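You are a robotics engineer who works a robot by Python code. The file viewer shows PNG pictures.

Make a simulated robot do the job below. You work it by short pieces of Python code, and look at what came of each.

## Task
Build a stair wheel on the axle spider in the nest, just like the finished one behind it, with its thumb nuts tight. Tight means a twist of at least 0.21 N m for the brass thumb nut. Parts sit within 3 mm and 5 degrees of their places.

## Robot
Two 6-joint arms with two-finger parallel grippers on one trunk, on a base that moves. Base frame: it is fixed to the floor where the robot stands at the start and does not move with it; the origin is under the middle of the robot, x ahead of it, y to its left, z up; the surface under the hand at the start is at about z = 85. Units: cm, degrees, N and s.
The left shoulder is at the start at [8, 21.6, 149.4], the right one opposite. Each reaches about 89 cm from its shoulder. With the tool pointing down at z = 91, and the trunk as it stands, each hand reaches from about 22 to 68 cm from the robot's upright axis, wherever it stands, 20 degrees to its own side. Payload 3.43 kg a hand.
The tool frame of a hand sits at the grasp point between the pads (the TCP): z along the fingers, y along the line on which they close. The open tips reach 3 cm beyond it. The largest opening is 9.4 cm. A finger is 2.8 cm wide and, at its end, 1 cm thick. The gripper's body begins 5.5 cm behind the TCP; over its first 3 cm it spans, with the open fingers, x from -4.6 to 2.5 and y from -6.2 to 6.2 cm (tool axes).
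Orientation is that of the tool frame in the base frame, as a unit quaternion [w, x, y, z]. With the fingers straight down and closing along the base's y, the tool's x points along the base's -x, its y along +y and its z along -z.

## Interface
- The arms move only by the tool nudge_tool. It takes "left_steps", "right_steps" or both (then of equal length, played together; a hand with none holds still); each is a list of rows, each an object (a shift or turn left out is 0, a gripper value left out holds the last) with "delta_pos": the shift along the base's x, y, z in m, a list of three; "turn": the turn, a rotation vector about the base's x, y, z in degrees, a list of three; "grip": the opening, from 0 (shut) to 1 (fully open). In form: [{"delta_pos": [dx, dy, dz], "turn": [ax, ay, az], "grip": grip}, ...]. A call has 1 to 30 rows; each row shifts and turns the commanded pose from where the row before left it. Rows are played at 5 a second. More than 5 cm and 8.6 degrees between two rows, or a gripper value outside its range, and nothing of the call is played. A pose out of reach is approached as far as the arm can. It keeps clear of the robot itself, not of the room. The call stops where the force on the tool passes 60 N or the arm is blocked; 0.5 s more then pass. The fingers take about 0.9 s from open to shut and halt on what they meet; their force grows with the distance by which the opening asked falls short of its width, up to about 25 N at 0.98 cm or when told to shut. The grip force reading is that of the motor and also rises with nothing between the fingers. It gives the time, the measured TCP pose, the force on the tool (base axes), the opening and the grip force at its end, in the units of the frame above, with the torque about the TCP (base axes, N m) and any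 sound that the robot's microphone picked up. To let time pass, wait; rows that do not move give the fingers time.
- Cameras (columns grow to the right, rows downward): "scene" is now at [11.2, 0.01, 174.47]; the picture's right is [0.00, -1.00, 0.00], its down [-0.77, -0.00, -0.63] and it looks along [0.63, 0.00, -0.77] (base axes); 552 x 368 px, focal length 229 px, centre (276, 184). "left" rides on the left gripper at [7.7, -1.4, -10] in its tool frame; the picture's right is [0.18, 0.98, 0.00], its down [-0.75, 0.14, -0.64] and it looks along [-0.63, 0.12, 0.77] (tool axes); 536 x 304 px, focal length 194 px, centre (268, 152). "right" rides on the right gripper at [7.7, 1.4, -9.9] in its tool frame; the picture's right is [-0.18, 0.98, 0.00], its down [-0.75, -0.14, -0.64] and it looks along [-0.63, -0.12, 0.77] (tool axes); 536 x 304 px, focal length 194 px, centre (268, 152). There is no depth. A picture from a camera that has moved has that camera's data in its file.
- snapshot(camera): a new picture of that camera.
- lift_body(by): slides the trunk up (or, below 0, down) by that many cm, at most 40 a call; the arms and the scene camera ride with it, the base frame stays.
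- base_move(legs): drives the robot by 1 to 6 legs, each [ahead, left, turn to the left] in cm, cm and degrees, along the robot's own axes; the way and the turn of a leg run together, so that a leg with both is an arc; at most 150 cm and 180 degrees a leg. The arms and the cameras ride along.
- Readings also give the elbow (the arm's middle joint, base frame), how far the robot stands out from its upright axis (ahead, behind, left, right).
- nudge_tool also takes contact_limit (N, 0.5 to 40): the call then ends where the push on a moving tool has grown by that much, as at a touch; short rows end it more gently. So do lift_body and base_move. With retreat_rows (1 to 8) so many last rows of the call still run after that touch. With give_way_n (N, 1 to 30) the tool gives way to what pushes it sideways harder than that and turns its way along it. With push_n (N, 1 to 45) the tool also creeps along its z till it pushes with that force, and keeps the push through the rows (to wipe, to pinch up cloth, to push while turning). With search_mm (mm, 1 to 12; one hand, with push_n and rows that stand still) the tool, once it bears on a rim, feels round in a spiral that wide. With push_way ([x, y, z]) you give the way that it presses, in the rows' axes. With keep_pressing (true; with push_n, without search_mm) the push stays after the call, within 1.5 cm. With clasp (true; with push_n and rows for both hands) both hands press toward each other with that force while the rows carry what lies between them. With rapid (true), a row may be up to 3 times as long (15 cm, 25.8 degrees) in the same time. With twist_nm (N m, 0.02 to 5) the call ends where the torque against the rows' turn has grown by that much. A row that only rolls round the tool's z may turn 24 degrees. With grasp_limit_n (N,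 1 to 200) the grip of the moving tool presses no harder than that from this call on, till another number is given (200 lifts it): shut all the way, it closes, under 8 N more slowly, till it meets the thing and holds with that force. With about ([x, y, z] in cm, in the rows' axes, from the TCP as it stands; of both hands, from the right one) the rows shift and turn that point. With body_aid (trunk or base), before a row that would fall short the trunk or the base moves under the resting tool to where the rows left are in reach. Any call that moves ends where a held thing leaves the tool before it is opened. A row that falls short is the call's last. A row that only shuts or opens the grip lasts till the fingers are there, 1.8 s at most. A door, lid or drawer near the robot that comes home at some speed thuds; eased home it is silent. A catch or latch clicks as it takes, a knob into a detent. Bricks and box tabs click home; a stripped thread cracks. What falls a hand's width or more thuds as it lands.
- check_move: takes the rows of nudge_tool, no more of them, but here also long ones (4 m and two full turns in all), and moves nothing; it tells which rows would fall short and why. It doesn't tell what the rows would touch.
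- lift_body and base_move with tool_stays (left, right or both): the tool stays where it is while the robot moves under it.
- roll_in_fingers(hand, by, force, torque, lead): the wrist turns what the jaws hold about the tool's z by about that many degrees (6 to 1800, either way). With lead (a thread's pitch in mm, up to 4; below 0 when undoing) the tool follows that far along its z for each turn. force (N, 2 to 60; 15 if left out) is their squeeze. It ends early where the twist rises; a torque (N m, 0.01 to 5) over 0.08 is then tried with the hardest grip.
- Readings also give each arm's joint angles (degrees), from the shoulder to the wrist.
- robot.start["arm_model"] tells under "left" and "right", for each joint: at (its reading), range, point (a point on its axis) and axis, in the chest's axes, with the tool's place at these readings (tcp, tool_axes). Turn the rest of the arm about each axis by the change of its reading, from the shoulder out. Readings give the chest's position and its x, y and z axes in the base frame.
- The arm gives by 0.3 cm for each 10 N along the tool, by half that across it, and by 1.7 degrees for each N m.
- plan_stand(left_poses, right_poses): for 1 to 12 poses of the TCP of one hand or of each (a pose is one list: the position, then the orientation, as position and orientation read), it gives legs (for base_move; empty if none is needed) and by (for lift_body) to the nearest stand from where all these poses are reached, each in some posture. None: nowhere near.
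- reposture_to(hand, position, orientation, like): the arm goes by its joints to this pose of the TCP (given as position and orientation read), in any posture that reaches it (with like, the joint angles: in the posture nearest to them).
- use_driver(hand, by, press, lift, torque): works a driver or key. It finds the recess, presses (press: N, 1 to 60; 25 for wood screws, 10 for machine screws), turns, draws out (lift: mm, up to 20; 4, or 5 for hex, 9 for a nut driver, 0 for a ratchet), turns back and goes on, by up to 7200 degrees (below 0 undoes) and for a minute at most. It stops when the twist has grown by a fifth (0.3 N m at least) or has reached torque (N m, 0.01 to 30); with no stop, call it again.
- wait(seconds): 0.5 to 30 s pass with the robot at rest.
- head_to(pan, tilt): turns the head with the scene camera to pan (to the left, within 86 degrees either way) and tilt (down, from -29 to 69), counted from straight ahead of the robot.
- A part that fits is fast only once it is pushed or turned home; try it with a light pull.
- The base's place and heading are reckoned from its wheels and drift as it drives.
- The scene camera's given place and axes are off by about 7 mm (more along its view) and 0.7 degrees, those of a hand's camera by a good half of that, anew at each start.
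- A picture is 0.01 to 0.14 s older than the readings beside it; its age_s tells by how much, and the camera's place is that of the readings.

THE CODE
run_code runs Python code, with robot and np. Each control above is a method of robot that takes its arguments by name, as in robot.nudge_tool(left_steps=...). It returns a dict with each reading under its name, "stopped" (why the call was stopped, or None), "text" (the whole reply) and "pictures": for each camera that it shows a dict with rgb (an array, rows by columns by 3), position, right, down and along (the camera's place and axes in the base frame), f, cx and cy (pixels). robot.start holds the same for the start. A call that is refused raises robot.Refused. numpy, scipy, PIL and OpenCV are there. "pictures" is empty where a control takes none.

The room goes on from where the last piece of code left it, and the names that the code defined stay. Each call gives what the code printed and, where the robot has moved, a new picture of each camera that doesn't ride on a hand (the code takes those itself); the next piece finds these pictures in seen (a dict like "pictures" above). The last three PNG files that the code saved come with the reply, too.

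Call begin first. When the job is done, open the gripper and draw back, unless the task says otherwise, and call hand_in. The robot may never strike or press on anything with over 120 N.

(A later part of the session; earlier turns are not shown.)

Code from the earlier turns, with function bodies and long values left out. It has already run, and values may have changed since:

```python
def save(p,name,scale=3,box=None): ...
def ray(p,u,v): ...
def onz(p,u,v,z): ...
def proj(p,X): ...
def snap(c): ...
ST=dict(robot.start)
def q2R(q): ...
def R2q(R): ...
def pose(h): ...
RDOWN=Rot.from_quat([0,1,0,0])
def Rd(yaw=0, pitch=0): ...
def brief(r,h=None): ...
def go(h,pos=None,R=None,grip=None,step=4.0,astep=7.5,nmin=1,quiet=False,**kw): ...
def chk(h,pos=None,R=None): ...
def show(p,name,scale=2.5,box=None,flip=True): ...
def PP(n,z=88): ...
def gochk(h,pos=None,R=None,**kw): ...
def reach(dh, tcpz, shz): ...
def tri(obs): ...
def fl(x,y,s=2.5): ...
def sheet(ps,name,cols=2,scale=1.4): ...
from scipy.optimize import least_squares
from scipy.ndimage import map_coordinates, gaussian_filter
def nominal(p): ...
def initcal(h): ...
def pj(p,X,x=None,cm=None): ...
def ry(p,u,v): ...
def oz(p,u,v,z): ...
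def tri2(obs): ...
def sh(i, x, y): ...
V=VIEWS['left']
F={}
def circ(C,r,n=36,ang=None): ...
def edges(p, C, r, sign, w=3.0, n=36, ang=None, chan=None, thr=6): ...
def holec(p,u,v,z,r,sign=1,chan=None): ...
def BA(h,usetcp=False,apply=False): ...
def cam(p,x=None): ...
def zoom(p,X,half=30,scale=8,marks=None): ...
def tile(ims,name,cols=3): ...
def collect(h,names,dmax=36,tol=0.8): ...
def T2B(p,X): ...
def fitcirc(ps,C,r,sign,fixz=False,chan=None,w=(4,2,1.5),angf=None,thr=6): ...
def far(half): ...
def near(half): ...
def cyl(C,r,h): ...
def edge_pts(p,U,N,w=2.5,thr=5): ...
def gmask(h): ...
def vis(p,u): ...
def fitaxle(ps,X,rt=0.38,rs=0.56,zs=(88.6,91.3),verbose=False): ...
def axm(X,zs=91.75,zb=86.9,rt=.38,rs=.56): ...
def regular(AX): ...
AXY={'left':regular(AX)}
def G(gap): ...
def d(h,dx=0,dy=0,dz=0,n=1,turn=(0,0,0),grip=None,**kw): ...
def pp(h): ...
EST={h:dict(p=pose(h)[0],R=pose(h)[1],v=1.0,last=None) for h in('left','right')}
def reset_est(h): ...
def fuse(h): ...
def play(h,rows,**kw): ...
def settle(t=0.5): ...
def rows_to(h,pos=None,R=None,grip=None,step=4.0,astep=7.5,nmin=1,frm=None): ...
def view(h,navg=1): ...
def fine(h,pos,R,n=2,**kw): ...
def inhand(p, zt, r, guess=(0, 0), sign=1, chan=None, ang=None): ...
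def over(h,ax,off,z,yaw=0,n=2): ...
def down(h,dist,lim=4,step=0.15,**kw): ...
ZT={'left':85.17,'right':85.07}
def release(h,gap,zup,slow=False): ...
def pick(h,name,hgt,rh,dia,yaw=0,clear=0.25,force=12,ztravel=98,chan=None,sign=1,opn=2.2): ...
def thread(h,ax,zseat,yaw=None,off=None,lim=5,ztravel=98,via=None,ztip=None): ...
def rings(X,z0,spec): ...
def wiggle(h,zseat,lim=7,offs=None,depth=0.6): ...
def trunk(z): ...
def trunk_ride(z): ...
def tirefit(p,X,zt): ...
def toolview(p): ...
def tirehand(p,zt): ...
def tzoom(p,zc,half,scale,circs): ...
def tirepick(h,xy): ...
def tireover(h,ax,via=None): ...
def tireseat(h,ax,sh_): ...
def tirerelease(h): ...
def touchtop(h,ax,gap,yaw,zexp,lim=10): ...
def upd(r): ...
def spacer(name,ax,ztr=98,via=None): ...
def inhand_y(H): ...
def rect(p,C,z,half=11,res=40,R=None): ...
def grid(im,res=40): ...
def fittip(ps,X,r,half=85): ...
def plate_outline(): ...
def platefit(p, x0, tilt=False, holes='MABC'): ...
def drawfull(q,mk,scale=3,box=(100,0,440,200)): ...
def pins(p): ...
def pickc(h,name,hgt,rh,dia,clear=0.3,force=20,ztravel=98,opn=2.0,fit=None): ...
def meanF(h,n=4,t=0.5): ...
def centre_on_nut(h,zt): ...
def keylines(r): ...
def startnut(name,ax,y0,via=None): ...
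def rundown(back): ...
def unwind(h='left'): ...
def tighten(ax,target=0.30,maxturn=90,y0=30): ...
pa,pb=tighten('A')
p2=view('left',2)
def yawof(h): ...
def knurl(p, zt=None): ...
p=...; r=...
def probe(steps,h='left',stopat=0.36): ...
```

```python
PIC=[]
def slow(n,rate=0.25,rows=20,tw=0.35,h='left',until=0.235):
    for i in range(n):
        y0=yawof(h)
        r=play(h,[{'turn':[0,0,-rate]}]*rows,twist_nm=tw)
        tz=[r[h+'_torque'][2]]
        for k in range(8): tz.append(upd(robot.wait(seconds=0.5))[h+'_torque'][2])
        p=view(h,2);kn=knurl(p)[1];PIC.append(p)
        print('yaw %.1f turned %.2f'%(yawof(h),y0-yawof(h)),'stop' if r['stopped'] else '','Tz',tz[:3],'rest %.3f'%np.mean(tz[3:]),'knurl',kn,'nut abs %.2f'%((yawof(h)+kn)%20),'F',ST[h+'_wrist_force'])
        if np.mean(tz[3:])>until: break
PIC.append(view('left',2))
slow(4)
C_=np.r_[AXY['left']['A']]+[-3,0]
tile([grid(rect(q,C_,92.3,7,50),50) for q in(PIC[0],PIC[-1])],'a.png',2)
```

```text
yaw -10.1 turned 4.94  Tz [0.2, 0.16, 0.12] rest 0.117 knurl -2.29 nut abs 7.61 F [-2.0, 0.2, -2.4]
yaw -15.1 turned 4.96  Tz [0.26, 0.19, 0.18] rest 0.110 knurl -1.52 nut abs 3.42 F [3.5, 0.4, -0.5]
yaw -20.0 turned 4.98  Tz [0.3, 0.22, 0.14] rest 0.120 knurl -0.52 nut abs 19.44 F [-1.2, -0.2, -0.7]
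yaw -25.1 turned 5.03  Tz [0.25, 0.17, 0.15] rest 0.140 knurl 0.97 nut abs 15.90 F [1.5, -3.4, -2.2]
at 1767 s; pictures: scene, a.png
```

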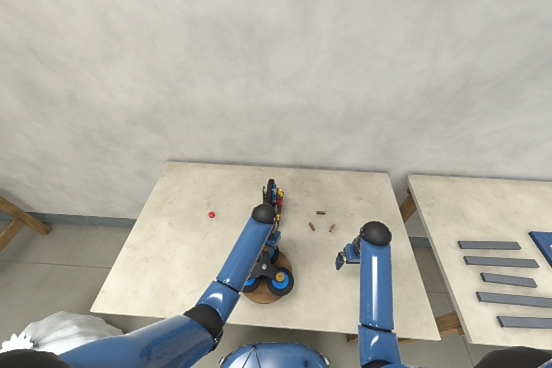

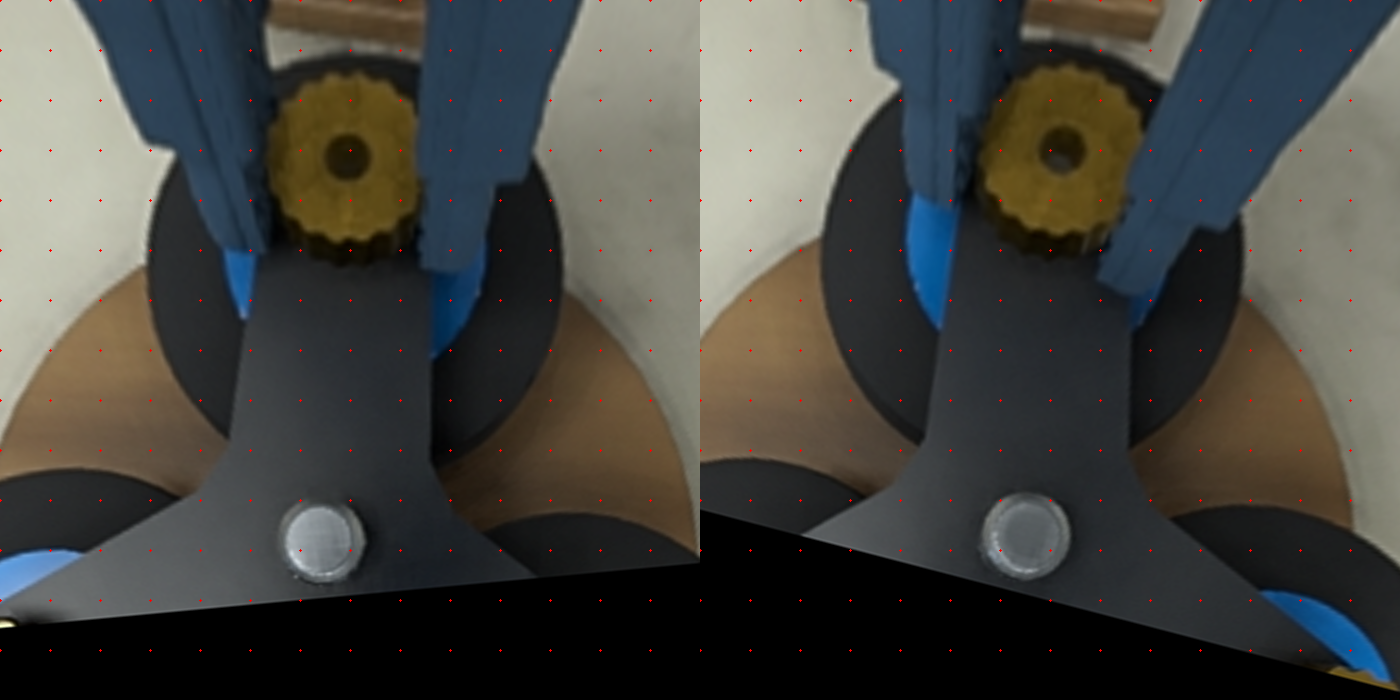

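```python
slow(1,rate=1.0,rows=7,tw=0.28)
slow(1,rate=0.08,rows=30,tw=0.3)
slow(1,rate=0.03,rows=30,tw=0.3)
```

```text
yaw -32.2 turned 7.09  Tz [0.26, 0.16, 0.15] rest 0.150 knurl 7.04 nut abs 14.88 F [-0.9, -2.7, -0.4]
yaw -34.3 turned 2.17  Tz [0.17, 0.1, 0.09] rest 0.105 knurl 8.54 nut abs 14.21 F [2.2, -0.6, 0.1]
yaw -35.3 turned 0.94  Tz [0.06, 0.12, 0.06] rest 0.083 knurl 9.39 nut abs 14.11 F [2.7, -0.3, -0.1]
at 1796 s; pictures: scene
```

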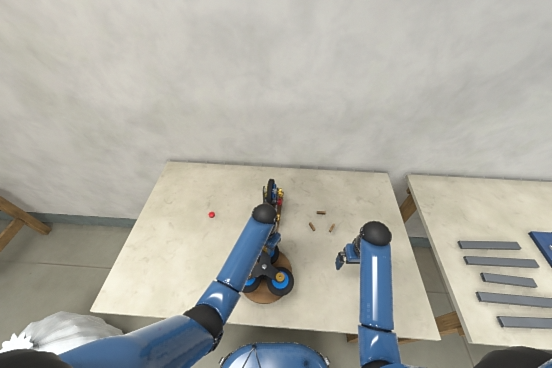

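```python
def wrap20(a): return (a+10)%20-10
def regrip(phase=-5.0,h='left'):
    d(h,grip=G(4.0));settle(0.8);reset_est(h) if False else None
    p=view(h,2);kn=knurl(p)[1];dy=wrap20(kn-phase)
    if yawof(h)+dy<-30: dy+=60
    n=int(np.ceil(abs(dy)/15)) or 1
    play(h,[{'turn':[0,0,dy/n]}]*n)
    p=view(h);o=inhand(p,p['tp'][2]-93.68,0.4)
    if o is not None and o[2]<0.03 and np.linalg.norm(o[0][:2])>0.08:
        v=p['tR'].apply([o[0][0],o[0][1]+0.025,0]);d(h,v[0]*.7,v[1]*.7,0,n=2)
    d(h,grip=0,grasp_limit_n=200);settle(1)
    p=view(h,2);return knurl(p)[1]
def work(ncyc,h='left',steps=6,st=0.5,goal=0.235,first=True):
    cum=0;kn=regrip() if first else knurl(view(h,2))[1];a0=yawof(h)+kn
    for c in range(ncyc):
        pk=[]
        for k in range(steps):
            r=play(h,[{'turn':[0,0,-st]}],twist_nm=0.45);pk.append(r[h+'_torque'][2])
        tz=[upd(robot.wait(seconds=0.5))[h+'_torque'][2] for k in range(9)]
        kn=knurl(view(h,2))[1];a1=yawof(h)+kn;cum+=wrap20(a0-a1);a0=a1
        print('nut %.1f'%cum,'phase',kn,'peaks %.2f/%.2f'%(np.mean(pk[2:]),max(pk)),'rest %.3f'%np.mean(tz[3:]),'gap',ST[h+'_finger_gap'])
        if np.mean(tz[3:])>goal: break
        if kn>-0.5 or kn<-9: kn=regrip()
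    return cum
work(10)
```

```text
nut 0.0 phase -2.19 peaks 0.09/0.14 rest 0.033 gap 2.87
nut 0.2 phase 0.72 peaks 0.04/0.09 rest -0.052 gap 2.87
nut -0.2 phase -1.83 peaks 0.10/0.12 rest -0.005 gap 2.89
nut -0.1 phase 0.93 peaks 0.04/0.09 rest -0.055 gap 2.83
nut -0.3 phase -1.73 peaks 0.08/0.14 rest 0.005 gap 2.88
nut -0.4 phase 1.33 peaks 0.06/0.09 rest -0.048 gap 2.85
nut -0.7 phase -2.02 peaks 0.09/0.12 rest 0.045 gap 2.88
nut -0.7 phase 0.93 peaks 0.02/0.13 rest -0.052 gap 2.87
nut -1.0 phase -1.66 peaks 0.07/0.12 rest -0.042 gap 2.87
nut -0.8 phase 1.02 peaks 0.02/0.08 rest -0.053 gap 2.85
at 1909 s; pictures: scene
```

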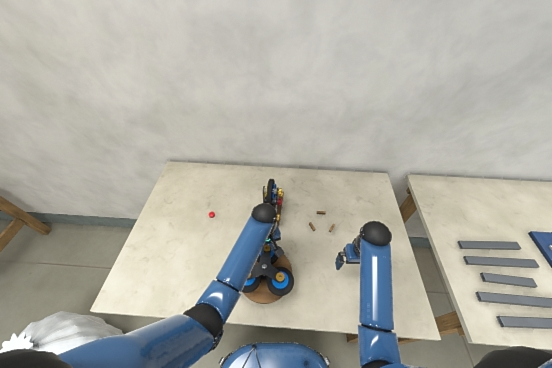

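```python
def tonut(ax,yaw=40):
    h='left';d(h,grip=G(4.4));settle(1)
    go(h,[*EST[h]['p'][:2],98.5],None,step=1,quiet=True,contact_limit=6)
    unwind()
    go(h,[*AXY[h][ax],98.5],Rd(yaw),quiet=True);settle()
    fine(h,[*AXY[h][ax],95.65],Rd(yaw),n=1,contact_limit=5)
    centre_on_nut(h,1.97)
tonut('B',60)
d('left',grip=0,grasp_limit_n=200);settle(1)
def track(n,rate=0.5,rows=12,h='left',tw=0.4,cum=0,stopat=0.33):
    kn=knurl(view(h,2))[1];a0=yawof(h)+kn;L=[]
    for i in range(n):
        r=play(h,[{'turn':[0,0,-rate]}]*rows,twist_nm=tw)
        tz=[r[h+'_torque'][2]]+[upd(robot.wait(seconds=0.5))[h+'_torque'][2] for k in range(6)]
        kn=knurl(view(h,2))[1];a1=yawof(h)+kn;cum+=wrap20(a0-a1);a0=a1
        print('yaw %.1f nut %.1f'%(yawof(h),cum),'phase',kn,'stop' if r['stopped'] else '','Tz',tz[:3],'rest %.3f'%np.mean(tz[3:]),'gap',ST[h+'_finger_gap']);L.append((cum,tz))
        if r['stopped']: break
    return cum
cumB=track(20)
```

```text
nut in tool (array([-0.148,  0.118,  1.97 ]), np.float64(0.414), np.float64(0.009), 27)
  nut in tool (array([-0.049, -0.011,  1.97 ]), np.float64(0.343), np.float64(0.074), 35)
yaw 53.7 nut 2.2 phase 0.13  Tz [0.04, 0.0, -0.03] rest -0.025 gap 2.85
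yaw 48.1 nut 5.4 phase 2.67  Tz [0.09, 0.04, 0.07] rest -0.007 gap 2.86
yaw 42.1 nut 11.0 phase 3.0  Tz [0.13, 0.06, 0.04] rest 0.052 gap 2.86
yaw 36.3 nut 16.5 phase 3.31  Tz [0.14, 0.08, 0.09] rest 0.060 gap 2.86
yaw 30.1 nut 22.1 phase 3.84  Tz [0.18, 0.09, 0.05] rest 0.070 gap 2.86
yaw 23.9 nut 27.9 phase 4.25  Tz [0.19, 0.12, 0.03] rest 0.062 gap 2.86
yaw 18.1 nut 33.1 phase 4.92  Tz [0.17, 0.08, 0.09] rest 0.085 gap 2.86
yaw 12.2 nut 38.6 phase 5.34  Tz [0.24, 0.09, 0.07] rest 0.075 gap 2.86
yaw 6.3 nut 43.9 phase 5.9  Tz [0.26, 0.14, 0.08] rest 0.062 gap 2.86
yaw -0.0 nut 49.2 phase 6.86  Tz [0.28, 0.07, 0.14] rest 0.077 gap 2.86
yaw -5.8 nut 54.3 phase 7.62  Tz [0.16, 0.11, 0.11] rest 0.085 gap 2.86
yaw -11.5 nut 59.7 phase 7.88  Tz [0.26, 0.11, 0.08] rest 0.068 gap 2.86
yaw -17.9 nut 65.7 phase 8.34  Tz [0.26, 0.15, 0.14] rest 0.107 gap 2.86
yaw -23.9 nut 70.5 phase 9.51  Tz [0.26, 0.15, 0.11] rest 0.103 gap 2.86
yaw -29.8 nut 73.2 phase -7.3  Tz [0.14, 0.12, 0.11] rest 0.087 gap 2.87
yaw -35.7 nut 75.5 phase -3.68  Tz [0.18, 0.16, 0.13] rest 0.068 gap 2.91
yaw -41.7 nut 77.3 phase 0.5  Tz [0.18, 0.11, 0.1] rest 0.088 gap 2.89
yaw -47.5 nut 77.5 phase 6.09  Tz [0.11, 0.06, 0.1] rest 0.072 gap 2.89
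yaw -53.9 nut 77.4 phase -7.43  Tz [0.12, 0.09, 0.06] rest 0.045 gap 2.83
yaw -59.6 nut 79.7 phase -3.97  Tz [0.26, 0.14, 0.11] rest 0.090 gap 2.83
at 2055 s; pictures: scene
```

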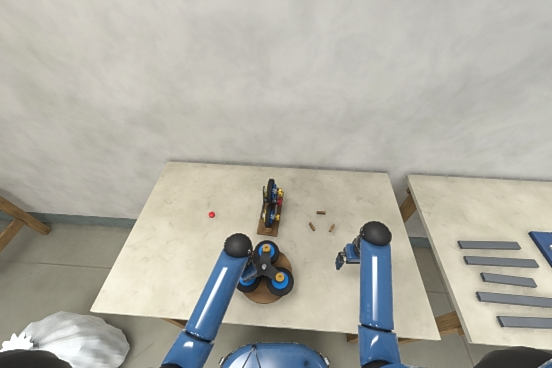

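```python
def rolltight(tq,by=200):
    h='left';d(h,grip=G(4.4));settle(1);unwind()
    fine(h,[*EST[h]['p'][:2],95.65],Rd(0),n=1);centre_on_nut(h,1.97)
    a0=yawof(h)+knurl(view(h,2))[1]
    r=upd(robot.roll_in_fingers(hand=h,by=by,force=25,torque=tq,lead=1.25));reset_est(h);brief(r,h);print(keylines(r))
    p=view(h,2);a1=yawof(h)+knurl(p)[1];print('nut moved (mod 20)',round((a0-a1)%20,1));return p
p=rolltight(0.36)
tile([zoom(p,T2B(p,[0,0,2.4]),45,8)],'a.png',1)
```

```text
nut in tool (array([ 0.108, -0.03 ,  1.97 ]), np.float64(0.409), np.float64(0.003), 36)
  nut in tool (array([ 0.003, -0.027,  1.97 ]), np.float64(0.41), np.float64(0.004), 36)
left p [80.07, 20.51, 95.75] z [-0.004  0.002 -1.   ] yaw -8.4 F [0.0, 0.0, 0.4] T [0.0, 0.0, 0.01] gap 4.47 gf 0.0
STOPPED: the twist at the wrist rose to the torque asked for
['fingers rolled: 1.0', 'strokes: 2', 'stopped: the twist at the wrist rose to the torque asked for']
nut moved (mod 20) 9.4
at 2072 s; pictures: scene, a.png
```

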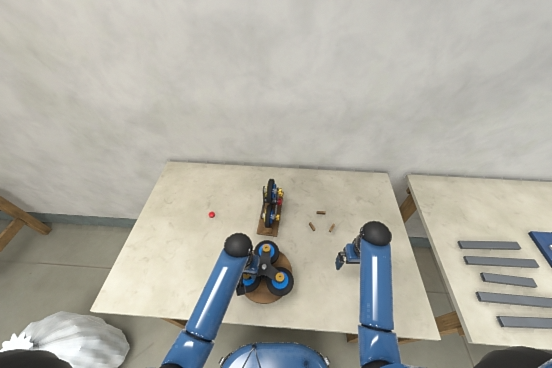

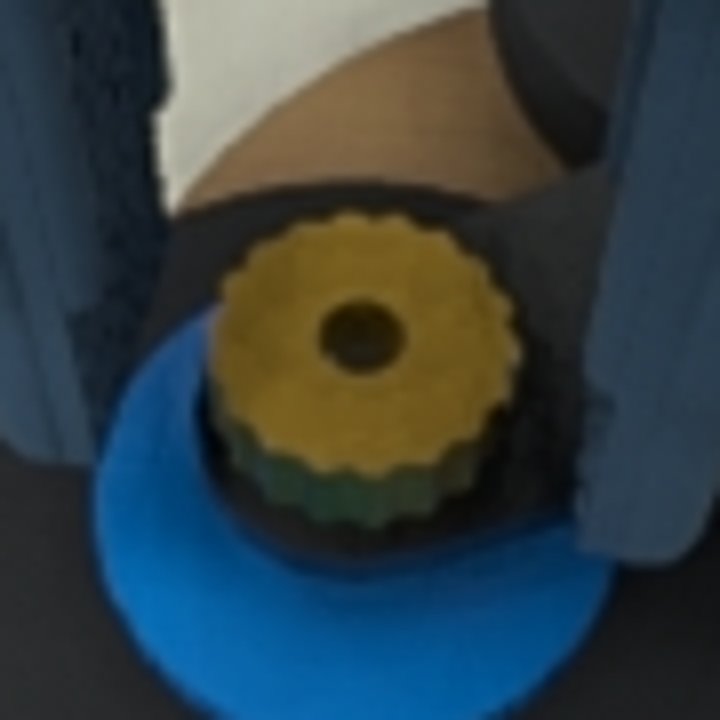

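```python
d('left',grip=G(4.4));play('left',[{'turn':[0,0,14]}]*6);settle();centre_on_nut('left',2.0)
d('left',grip=0,grasp_limit_n=200);settle(1)
cumB=track(16,rate=1.3,rows=7,tw=0.48)
```

```text
nut in tool (array([-0.006, -0.043,  2.   ]), np.float64(0.41), np.float64(0.025), 27)
yaw 66.6 nut 1.7 phase -1.57  Tz [0.2, 0.15, 0.13] rest 0.105 gap 2.91
yaw 57.4 nut 2.0 phase 7.27  Tz [0.08, 0.07, 0.07] rest 0.055 gap 2.84
yaw 48.2 nut 2.4 phase -3.82  Tz [0.25, 0.17, 0.12] rest 0.105 gap 2.84
yaw 39.4 nut 4.8 phase 2.56  Tz [0.27, 0.17, 0.12] rest 0.103 gap 2.87
yaw 30.1 nut 4.9 phase -8.39  Tz [0.18, 0.13, 0.07] rest 0.070 gap 2.89
yaw 20.7 nut 5.7 phase 0.28  Tz [0.04, 0.0, -0.01] rest -0.023 gap 2.87
yaw 11.8 nut 7.3 phase 7.59  Tz [0.34, 0.18, 0.13] rest 0.122 gap 2.85
yaw 3.1 nut 9.4 phase -5.83  Tz [0.28, 0.15, 0.13] rest 0.098 gap 2.9
yaw -6.4 nut 11.0 phase 2.07  Tz [0.14, 0.13, 0.07] rest 0.065 gap 2.89
yaw -15.6 nut 10.4 phase -8.1  Tz [0.03, 0.0, -0.03] rest -0.050 gap 2.83
yaw -24.7 nut 13.5 phase -2.08  Tz [0.37, 0.18, 0.15] rest 0.112 gap 2.88
yaw -33.5 nut 15.4 phase 4.75  Tz [0.26, 0.17, 0.09] rest 0.128 gap 2.9
yaw -42.8 nut 15.6 phase -6.14  Tz [0.18, 0.07, 0.09] rest 0.083 gap 2.89
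yaw -52.1 nut 16.2 phase 2.57  Tz [0.12, 0.09, 0.08] rest 0.055 gap 2.83
yaw -60.7 nut 18.0 phase 9.34  Tz [0.34, 0.16, 0.13] rest 0.128 gap 2.83
yaw -69.8 nut 19.4 phase -2.89  Tz [0.21, 0.13, 0.16] rest 0.105 gap 2.91
at 2167 s; pictures: scene
```

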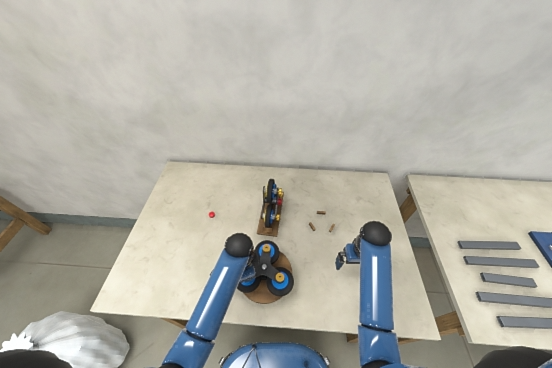

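```python
tonut('C',0)
for tq in(0.15,0.22,0.30,0.37):
    print('--',tq);p=rolltight(tq)
tile([zoom(p,T2B(p,[0,0,2.4]),45,8)],'a.png',1)
```

```text
nut in tool (array([0.198, 0.106, 1.97 ]), np.float64(0.411), np.float64(0.006), 36)
  nut in tool (array([0.019, 0.013, 1.97 ]), np.float64(0.412), np.float64(0.006), 36)
-- 0.15
  nut in tool (array([-0.148,  0.036,  1.97 ]), np.float64(0.42), np.float64(0.005), 36)
  nut in tool (array([-0.068, -0.058,  1.97 ]), np.float64(0.419), np.float64(0.006), 36)
  nut in tool (array([ 0.035, -0.05 ,  1.97 ]), np.float64(0.42), np.float64(0.006), 36)
left p [79.22, 8.74, 95.41] z [ 0.     0.002 -1.   ] yaw -23.0 F [0.2, 0.1, 0.3] T [0.0, 0.0, -0.03] gap 4.46 gf 0.1
STOPPED: the twist at the wrist rose to the torque asked for
['fingers rolled: 17.0', 'strokes: 2', 'stopped: the twist at the wrist rose to the torque asked for']
nut moved (mod 20) 8.9
-- 0.22
  nut in tool (array([0.15 , 0.088, 1.97 ]), np.float64(0.415), np.float64(0.005), 36)
  nut in tool (array([ 0.038, -0.115,  1.97 ]), np.float64(0.412), np.float64(0.006), 36)
  nut in tool (array([-0.106,  0.061,  1.97 ]), np.float64(0.413), np.float64(0.005), 36)
left p [78.97, 8.76, 95.63] z [-0.006  0.003 -1.   ] yaw -17.5 F [-0.4, 0.4, 0.6] T [-0.02, 0.0, 0.05] gap 4.47 gf 0.1
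STOPPED: the twist at the wrist rose to the torque asked for
['fingers rolled: 2.0', 'strokes: 2', 'stopped: the twist at the wrist rose to the torque asked for']
nut moved (mod 20) 1.4
-- 0.3
  nut in tool (array([0.053, 0.009, 1.97 ]), np.float64(0.411), np.float64(0.005), 36)
left p [79.24, 8.82, 95.5] z [-0.     0.002 -1.   ] yaw 1.4 F [-0.4, -0.6, 0.2] T [0.01, 0.03, 0.05] gap 4.54 gf 0.0
STOPPED: the twist at the wrist rose to the torque asked for
['fingers rolled: 33.0', 'strokes: 2', 'stopped: the twist at the wrist rose to the torque asked for']
nut moved (mod 20) 15.8
-- 0.37
  nut in tool (array([0.055, 0.015, 1.97 ]), np.float64(0.413), np.float64(0.005), 36)
left p [79.16, 8.89, 95.61] z [-0.002  0.002 -1.   ] yaw 1.7 F [1.2, -0.1, 0.3] T [-0.01, -0.03, -0.01] gap 4.44 gf 0.1
STOPPED: the twist at the wrist rose to the torque asked for
['fingers rolled: 33.0', 'strokes: 2', 'stopped: the twist at the wrist rose to the torque asked for']
nut moved (mod 20) 7.9
at 2254 s; pictures: scene, a.png
```

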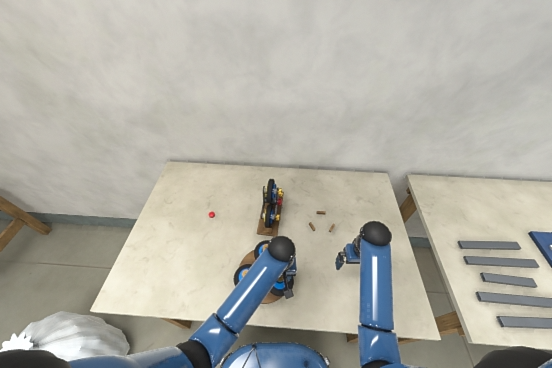

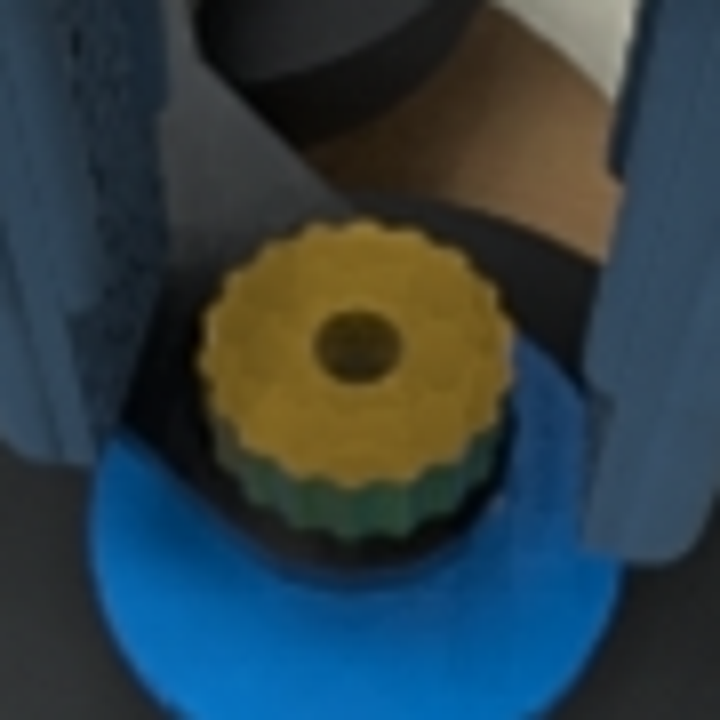

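```python
play('left',[{'turn':[0,0,14]}]*3);settle();centre_on_nut('left',EST['left']['p'][2]-93.68)
d('left',grip=0,grasp_limit_n=200);settle(1)
print('C');track(8,rate=1.3,rows=7,tw=0.48)
tonut('A',0)
print('A');p=rolltight(0.37)
unwind();play('left',[{'turn':[0,0,14]}]*3);settle();centre_on_nut('left',EST['left']['p'][2]-93.68)
d('left',grip=0,grasp_limit_n=200);settle(1)
track(8,rate=1.3,rows=7,tw=0.48)
```

```text
nut in tool (array([0.109, 0.118, 1.939]), np.float64(0.408), np.float64(0.049), 30)
C
yaw 34.7 nut 0.0 phase -5.55  Tz [0.19, 0.11, 0.1] rest 0.115 gap 2.84
yaw 25.9 nut 4.0 phase -0.71  Tz [0.36, 0.17, 0.19] rest 0.128 gap 2.86
yaw 16.8 nut 5.7 phase 6.61  Tz [0.22, 0.13, 0.11] rest 0.103 gap 2.89
yaw 7.6 nut 6.2 phase -4.59  Tz [0.16, 0.1, 0.09] rest 0.090 gap 2.93
yaw -1.3 nut 6.7 phase 3.67  Tz [0.14, 0.14, 0.09] rest 0.112 gap 2.83
yaw -10.6 nut 9.7 phase 9.94  Tz [0.3, 0.17, 0.14] rest 0.098 gap 2.89
yaw -19.8 nut 11.3 phase -2.4  Tz [0.21, 0.15, 0.14] rest 0.128 gap 2.9
yaw -29.0 nut 12.1 phase 5.96  Tz [0.09, 0.07, 0.07] rest 0.073 gap 2.89
  nut in tool None
A
  nut in tool (array([ 0.274, -0.009,  1.97 ]), np.float64(0.413), np.float64(0.006), 36)
  nut in tool (array([ 0.057, -0.   ,  1.97 ]), np.float64(0.41), np.float64(0.005), 36)
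left p [89.92, 13.85, 95.58] z [ 0.     0.002 -1.   ] yaw -4.0 F [1.1, -0.2, -0.3] T [0.01, 0.0, -0.02] gap 4.48 gf 0.1
STOPPED: the twist at the wrist rose to the torque asked for
['fingers rolled: 172.0', 'strokes: 4', 'stopped: the twist at the wrist rose to the torque asked for']
nut moved (mod 20) 2.8
  nut in tool (array([-0.021, -0.008,  1.904]), np.float64(0.413), np.float64(0.005), 36)
yaw 33.2 nut 1.3 phase -3.0  Tz [0.33, 0.21, 0.15] rest 0.135 gap 2.84
yaw 24.0 nut 3.2 phase 4.31  Tz [0.18, 0.15, 0.17] rest 0.125 gap 2.9
yaw 14.8 nut 3.5 phase -6.83  Tz [0.14, 0.12, 0.1] rest 0.135 gap 2.9
yaw 5.5 nut 4.0 phase 2.01  Tz [0.08, 0.06, 0.08] rest 0.022 gap 2.83
yaw -3.3 nut 5.8 phase 9.04  Tz [0.37, 0.2, 0.18] rest 0.130 gap 2.86
yaw -12.3 nut 7.1 phase -3.31  Tz [0.25, 0.24, 0.18] rest 0.140 gap 2.92
yaw -21.6 nut 7.8 phase 5.22  Tz [0.13, 0.11, 0.09] rest 0.075 gap 2.91
yaw -30.5 nut 7.5 phase -5.48  Tz [0.24, 0.22, 0.15] rest 0.120 gap 2.85
at 2393 s; pictures: scene
```

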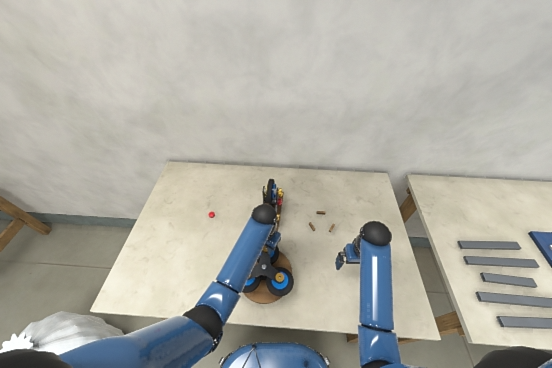

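```python
d('left',grip=G(4.4));settle(1)
go('left',[*EST['left']['p'][:2],99],None,step=1,quiet=True,contact_limit=6);unwind()
go('left',[81.5,14.3,98.3],Rd(0),grip=1,quiet=True);PM=[view('left',2)]
go('left',[85,14.3,98.3],Rd(0),quiet=True);PM.append(view('left',2))
go('left',[83,14.3,98.3],Rd(-70),quiet=True);PM.append(view('left',2))
go('left',[83,14.3,98.3],Rd(60),quiet=True);PM.append(view('left',2))
o=fitcirc(PM,[83.12,14.25,93.3],0.72,-1,False,angf=far(85),w=(3,1.5));print('post',o)
go('left',[86,34,98.5],Rd(0),quiet=True)
gochk('right',[96,-22,101],Rd(0,40))
gochk('left',[103,39,96],Rd(0))
trunk(134)
CV=[]
for pos,yaw in [([109.5,39.5,91.5],0),([109.5,39.5,91.5],70),([109.5,39.5,91.5],-60),([107,39.5,92],0)]:
    if gochk('left',pos,Rd(yaw),quiet=True) is not None: CV.append(view('left',2))
Xr=np.array([109.5,39.4,86])
tile([zoom(p,Xr,28,8) for p in CV]+[zoom(V[7],Xr,14,16),zoom(V[3],Xr,28,8)],'a.png',3)
show(PM[0],'b.png')
```

```text
post (array([83.034, 14.28 , 93.254]), np.float64(0.648), 0.026, 80)
right p [95.93, -21.99, 101.22] z [ 0.641  0.002 -0.767] yaw 0.0 F [0.1, -0.3, -0.2] T [0.0, 0.02, 0.0] gap 9.37 gf 0.1
left p [103.06, 39.02, 96.2] z [-0.006 -0.002 -1.   ] yaw 0.2 F [-0.5, 0.2, 0.6] T [0.04, -0.02, -0.01] gap 9.41 gf 0.0
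left p [103.09, 38.97, 96.18] z [-0.006 -0.002 -1.   ] yaw 0.2 F [-0.2, 0.4, 0.5] T [-0.02, 0.0, 0.0] gap 9.41 gf 0.1
right p [96.05, -22.04, 101.03] z [ 0.641 -0.001 -0.767] yaw -0.1 F [-0.2, 0.5, -0.7] T [-0.01, 0.0, 0.0] gap 9.37 gf 0.1
chest [41.55, 10.78, 135.85] elbows [72.71, 35.04, 107.85] [57.06, -13.37, 100.16] None
at 2429 s; pictures: scene, a.png, b.png
```

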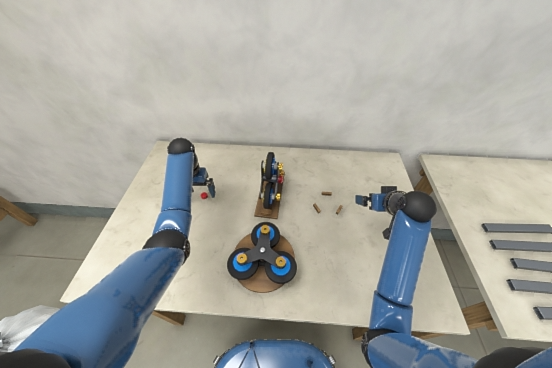

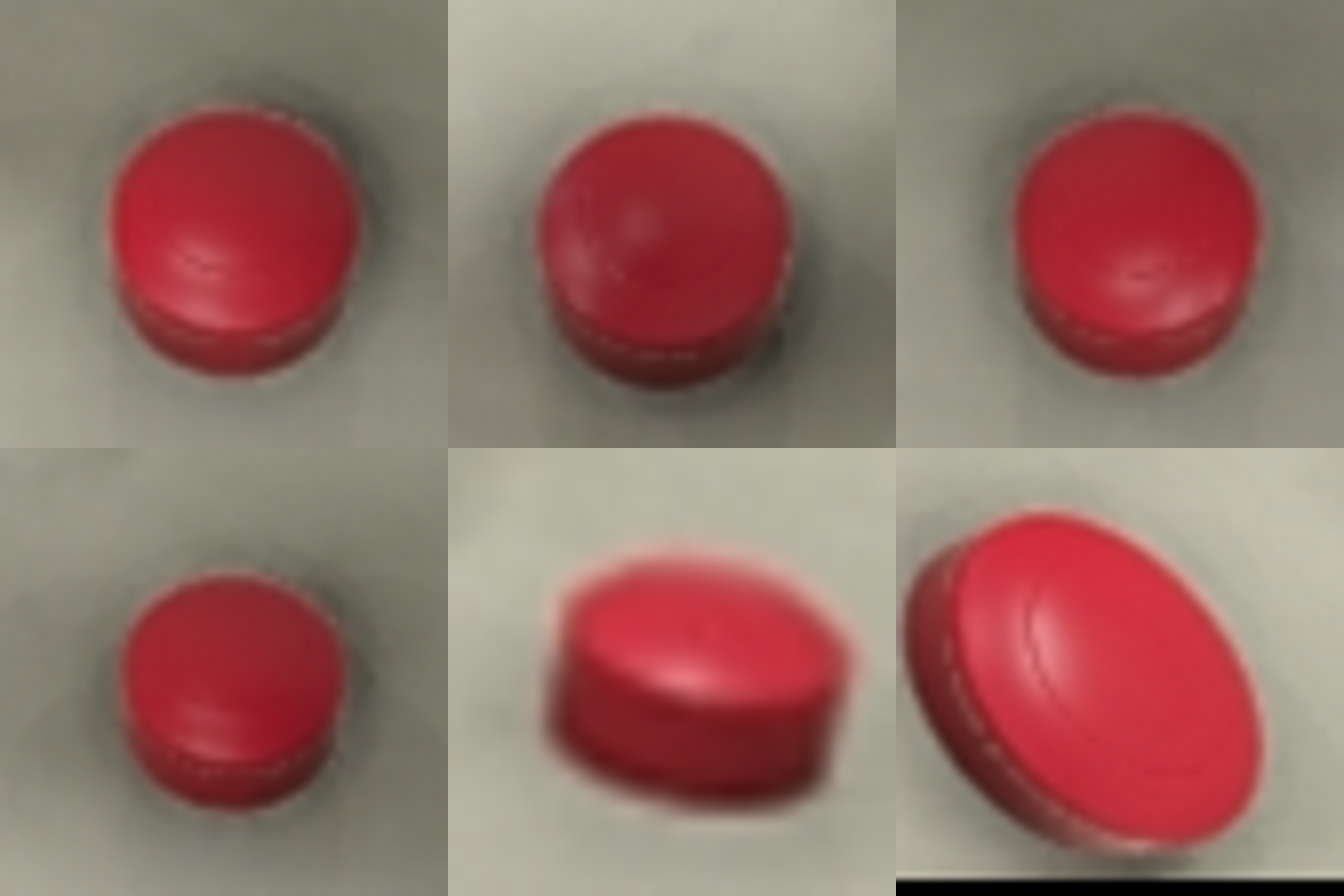

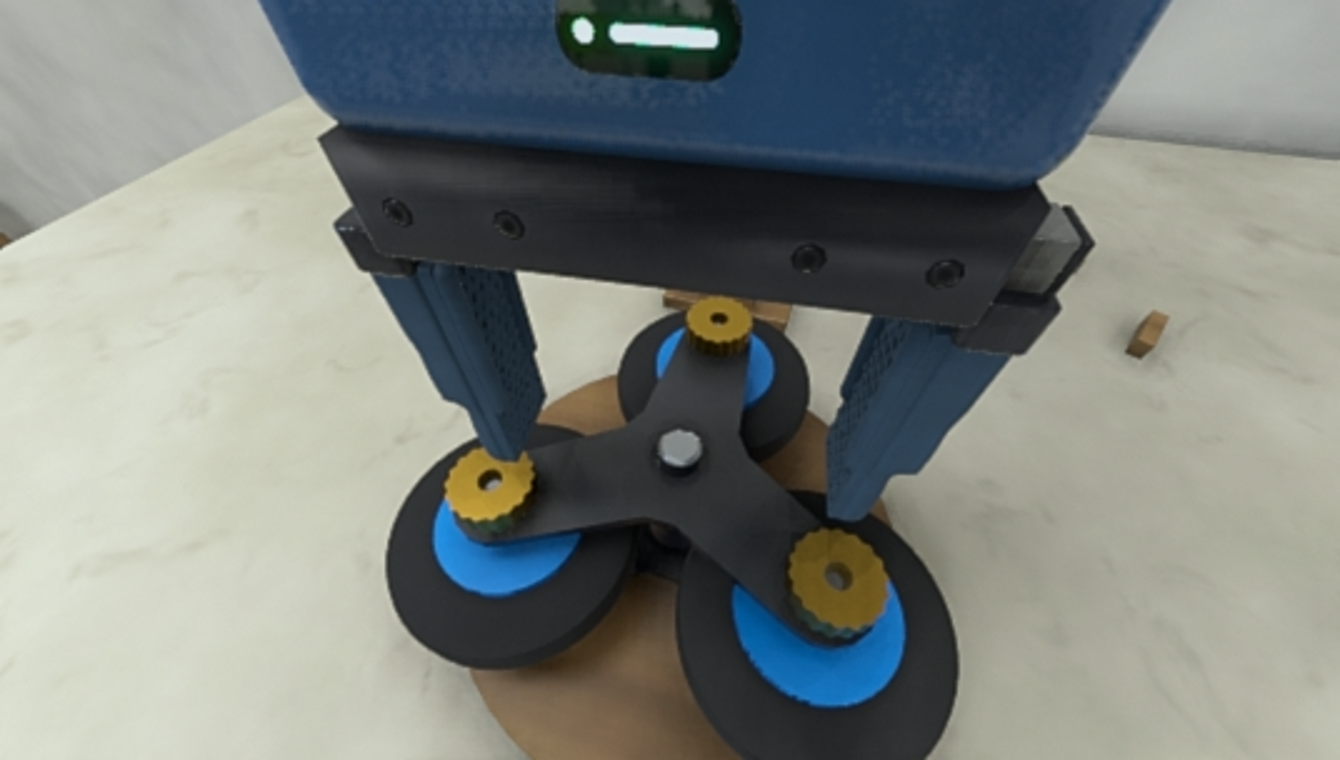

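```python
RED=[1,-1,0]
ob=fitcirc(CV,[109.5,39.4,85.17],1.3,-1,False,chan=RED,angf=near(60),w=(5,2,1.5));print('bottom',ob)
ot=fitcirc(CV,[109.5,39.4,86.3],1.3,-1,False,chan=RED,angf=far(70),w=(5,2,1.5));print('top',ot)
hc=ot[0][2]-ob[0][2];rc=(ob[1]+ot[1])/2;print(hc,rc)
def capfit(p,zt,g=(0,0),side=60):
    # zt: tool z of the cap's upper rim
    q=toolview(p);C=RDOWN.apply([g[0],g[1],zt])
    for w in(5,2):
        Q=[]
        for dz,af,r in((0,far(side),ot[1]),(-hc,near(side),ob[1])):
            Cc=C+[0,0,dz]
            Q+=[np.r_[oz(q,*e,Cc[2])[:2],r] for e in edges(q,Cc,r,-1,w,ang=af(q,Cc),chan=RED)]
        Q=np.array(Q);s=least_squares(lambda x:np.linalg.norm(Q[:,:2]-x,axis=1)-Q[:,2],C[:2],loss='cauchy',f_scale=.04);C=np.r_[s.x,C[2]]
    return RDOWN.inv().apply(C),0,round(float(np.median(abs(s.fun))),3),len(Q)
F['red']=(ob[0]+ot[0])/2
print(chk('left',[*F['red'][:2],88.45],Rd(0)))
H=pickc('left','red',ot[0][2]-ZT['left']-(ob[0][2]-ZT['left']),0,2.7,clear=0.3,force=22,ztravel=92,fit=lambda p,zt,g=(0,0):capfit(p,zt,g,45))
tile([zoom(H['p'],T2B(H['p'],[0,0,2.4]),40,9)],'a.png',1)
```

```text
bottom (array([109.385,  39.319,  84.933]), np.float64(1.263), 0.022, 73)
top (array([109.389,  39.291,  86.283]), np.float64(1.36), 0.024, 96)
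1.3500047200727607 1.3115
every row is in reach
seen (array([ 0.102, -0.016,  3.798]), 0, 0.007, 48)
   (array([ 0.137, -0.059,  1.982]), 0, 0.006, 48)
   (array([ 0.125, -0.05 ,  1.997]), 0, 0.004, 48)
   (array([-0.073,  0.105,  1.987]), 0, 0.012, 48)
   (array([0.082, 0.005, 1.992]), 0, 0.009, 48)
left p [109.34, 39.24, 88.48] z [-0.     0.002 -1.   ] yaw 0.1 F [0.4, 1.2, 0.9] T [-0.03, 0.0, -0.01] gap 2.73 gf 22.0
inhand (array([-0.007, -0.033,  1.992]), 0, 0.006, 48) bottom 3.34
left p [109.29, 39.19, 92.27] z [-0.002  0.002 -1.   ] yaw 0.1 F [-0.2, -0.1, -0.4] T [-0.03, 0.03, -0.02] gap 2.73 gf 21.6
lifted (array([ 0.018, -0.044,  1.992]), 0, 0.008, 48)
at 2442 s; pictures: scene, a.png
```

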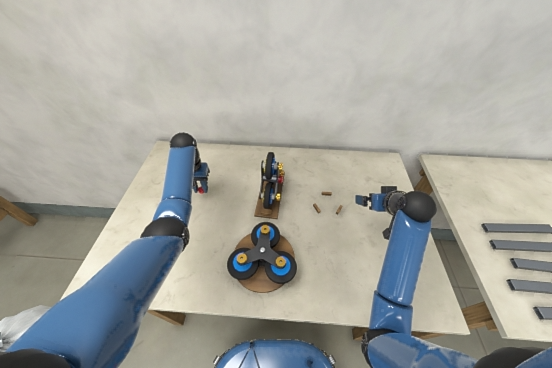

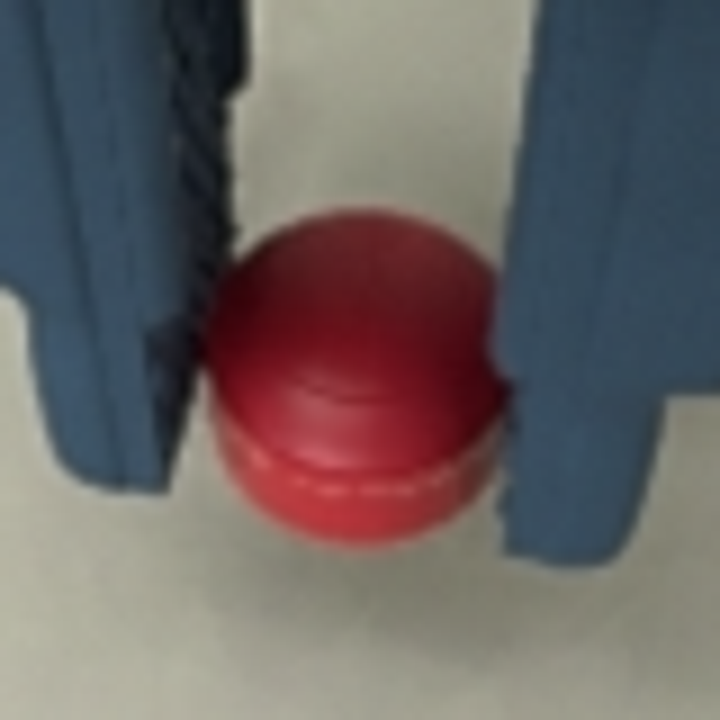

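```python
print(capfit(H['p'],2.2,(0,0),45))
gochk('left',[100,38,94],Rd(0),quiet=True);trunk(143)
gochk('left',[88,34,95],Rd(0),quiet=True);trunk(150.2)
AXY['left']['M']=np.array([83.06,14.27])
go('left',[86,33,99],Rd(0),quiet=True);go('left',[*AXY['left']['M'],99],Rd(0),quiet=True);settle()
over('left','M',(-0.07,-0.02),97.1,n=3)
p=view('left',2)
r=down('left',1.7,lim=7,step=0.08);p2=view('left',2);print('cap bottom',p2['tp'][2]-H['zb'],meanF('left',3))
tile([zoom(q,T2B(q,[0,0,2.8]),45,8) for q in(p,p2)],'a.png',2)
```

```text
(array([-0.108, -0.037,  2.2  ]), 0, 0.024, 48)
left p [99.9, 38.27, 93.88] z [-0.     0.002 -1.   ] yaw 0.1 F [0.6, 0.2, 0.9] T [-0.03, -0.02, -0.01] gap 2.73 gf 22.2
right p [95.99, -21.87, 101.0] z [ 0.643 -0.003 -0.766] yaw -0.1 F [0.7, 0.0, -0.1] T [-0.01, -0.01, -0.02] gap 9.37 gf 0.0
chest [41.77, 10.71, 142.98] elbows [68.59, 34.39, 112.04] [54.01, -12.5, 106.67] None
left p [88.11, 34.07, 95.13] z [ 0.    -0.006 -1.   ] yaw 0.1 F [0.6, -0.5, -0.2] T [0.0, -0.03, 0.0] gap 2.73 gf 22.0
right p [96.07, -21.95, 101.21] z [ 0.641 -0.003 -0.767] yaw -0.1 F [-1.1, 0.1, -0.4] T [0.0, -0.01, 0.02] gap 9.37 gf 0.1
chest [41.66, 10.88, 150.0] elbows [56.29, 32.41, 114.28] [52.83, -11.78, 113.9] None
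left p [82.94, 14.3, 95.76] z [ 0.     0.006 -1.   ] yaw -0.1 F [-2.6, 2.1, 2.0] T [0.04, 0.06, 0.01] gap 2.73 gf 22.4
STOPPED: stopped in row 21 (left hand): the force on the tool changed by as much as was asked; the commanded pose now lies on the row's line, as far along as the tool got
cap bottom 92.41755180038375 (array([-2.49,  2.22,  2.14]), array([ 0.077,  0.06 , -0.003]))
at 2463 s; pictures: scene, a.png
```

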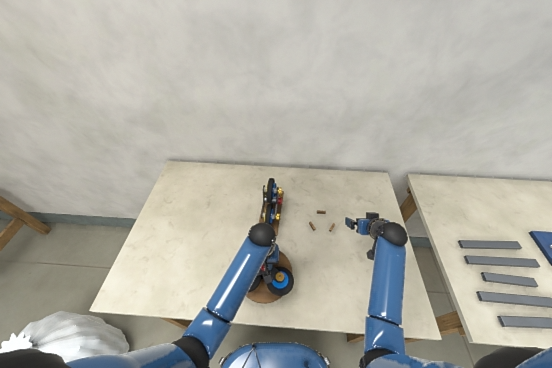

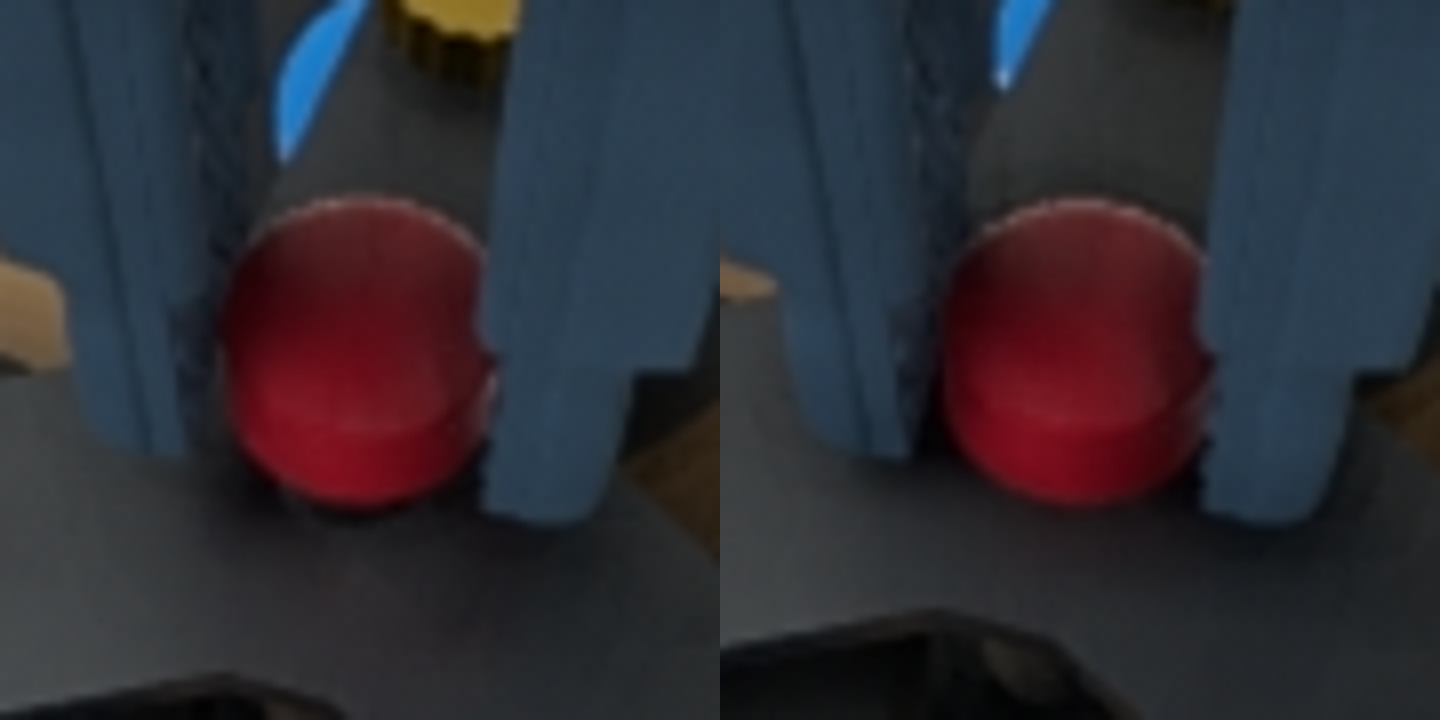

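```python
d('left',-0.05,0.05,0,n=1)
release('left',4.2,98.5)
d('left',grip=0,grasp_limit_n=8);settle(1.5)
fine('left',[*AXY['left']['M'],97.5],Rd(0),n=1,contact_limit=5)
r=down('left',1.0,lim=4,step=0.08);settle();print('first touch: cap top',pose('left')[0][2]-3)
r=down('left',0.9,lim=24,step=0.06);settle();print('pressed: cap top',pose('left')[0][2]-3)
p=view('left',2)
d('left',dz=1.2,n=3);settle()
r=down('left',1.0,lim=4,step=0.08);settle();print('touch again: cap top',pose('left')[0][2]-3)
go('left',[*EST['left']['p'][:2],99],None,step=1,quiet=True);d('left',grip=1)
p2=view('left',2)
tile([zoom(p,T2B(p,[0,0,2.8]),45,8),zoom(p2,[83,14.3,93],45,8)],'a.png',2)
```

```text
left p [83.03, 14.31, 96.92] z [ 0.002  0.002 -1.   ] yaw 0.2 F [0.8, -0.1, 0.5] T [0.02, 0.02, 0.01] gap 0.09 gf 0.1
STOPPED: stopped in row 11 (left hand): the force on the tool changed by as much as was asked; the commanded pose now lies on the row's line, as far along as the tool got
first touch: cap top 93.93
   >> heard: snap at 2478.4
left p [83.0, 14.31, 96.91] z [ 0.01   0.002 -1.   ] yaw 0.1 F [-0.6, 3.2, 21.6] T [0.1, 0.11, -0.03] gap 0.09 gf 0.0
pressed: cap top 93.91
left p [82.99, 14.17, 96.95] z [ 0.002  0.    -1.   ] yaw -0.0 F [0.6, -1.1, 0.6] T [0.01, 0.03, 0.0] gap 0.09 gf 0.1
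STOPPED: stopped in row 6 (left hand): the force on the tool changed by as much as was asked; the commanded pose now lies on the row's line, as far along as the tool got
touch again: cap top 93.95
at 2486 s; pictures: scene, a.png
```

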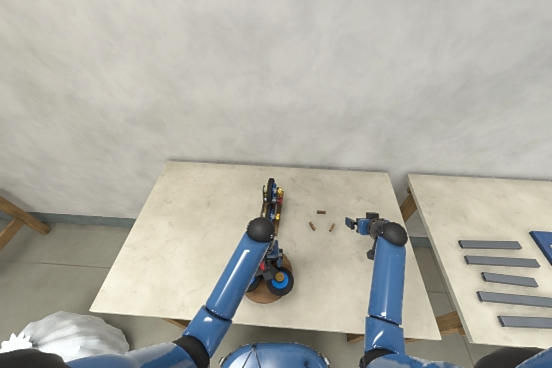

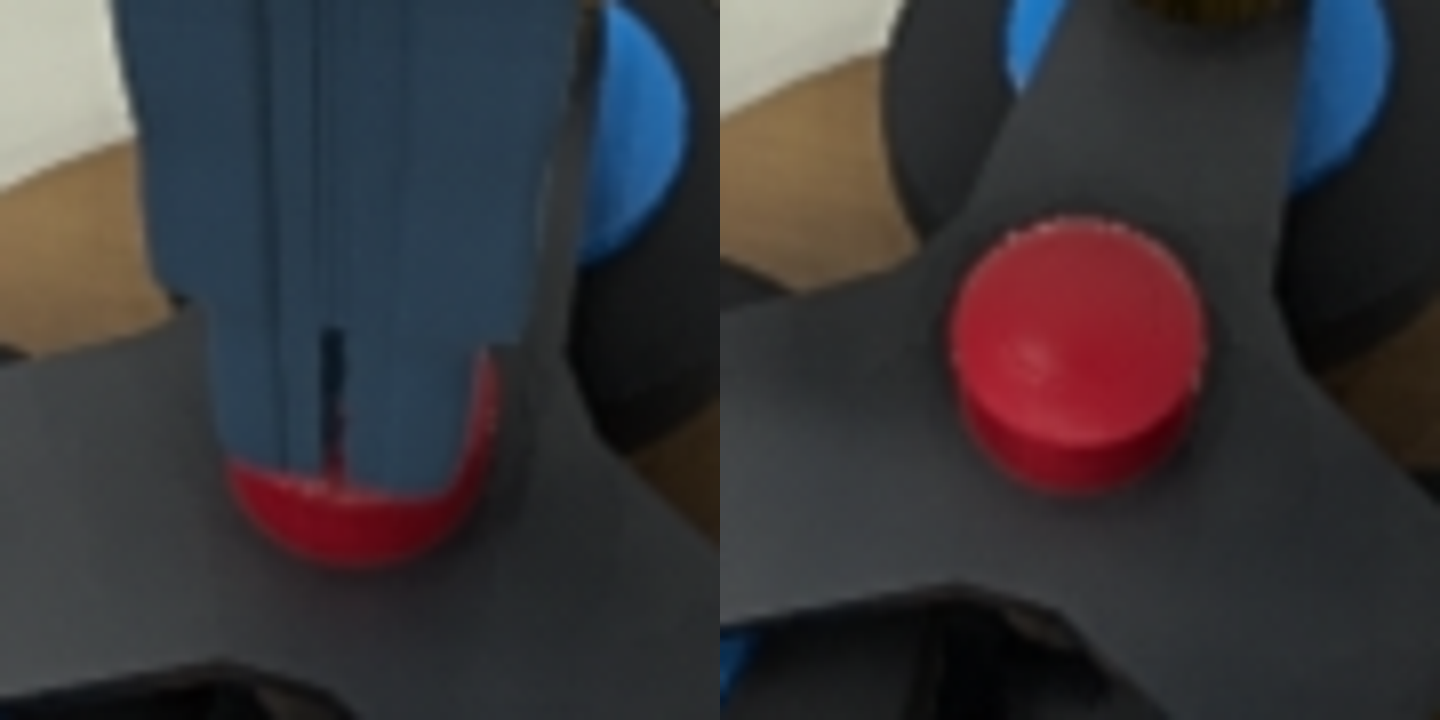

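```python
d('left',grip=G(4.2));settle(1)
fine('left',[*AXY['left']['M'],95.7],Rd(0),n=1,contact_limit=5)
d('left',grip=0,grasp_limit_n=12);settle(1.2);F0=meanF('left',2)[0]
r=d('left',dz=0.2,n=5,contact_limit=6);print('pull on cap',meanF('left',2)[0]-F0,r['stopped'],ST['left_finger_gap'])
d('left',dz=-0.15,n=2);release('left',4.2,99)
go('left',[83,33,99],Rd(0),grip=1,quiet=True)
go('left',[83,34,98],Rd(-85,0),quiet=True)
IV=[]
for pos,R in [([82,30.5,96.5],Rd(-90,38)),([88,29,97],Rd(-100,36))]:
    if gochk('left',pos,R,step=2,quiet=True) is not None: IV.append(view('left',3))
tile([zoom(p,[83,16,91],75,6) for p in IV],'a.png',2)
```

```text
pull on cap [ 0.5  -0.68 -1.12] None 2.72
at 2512 s; pictures: scene, a.png
```

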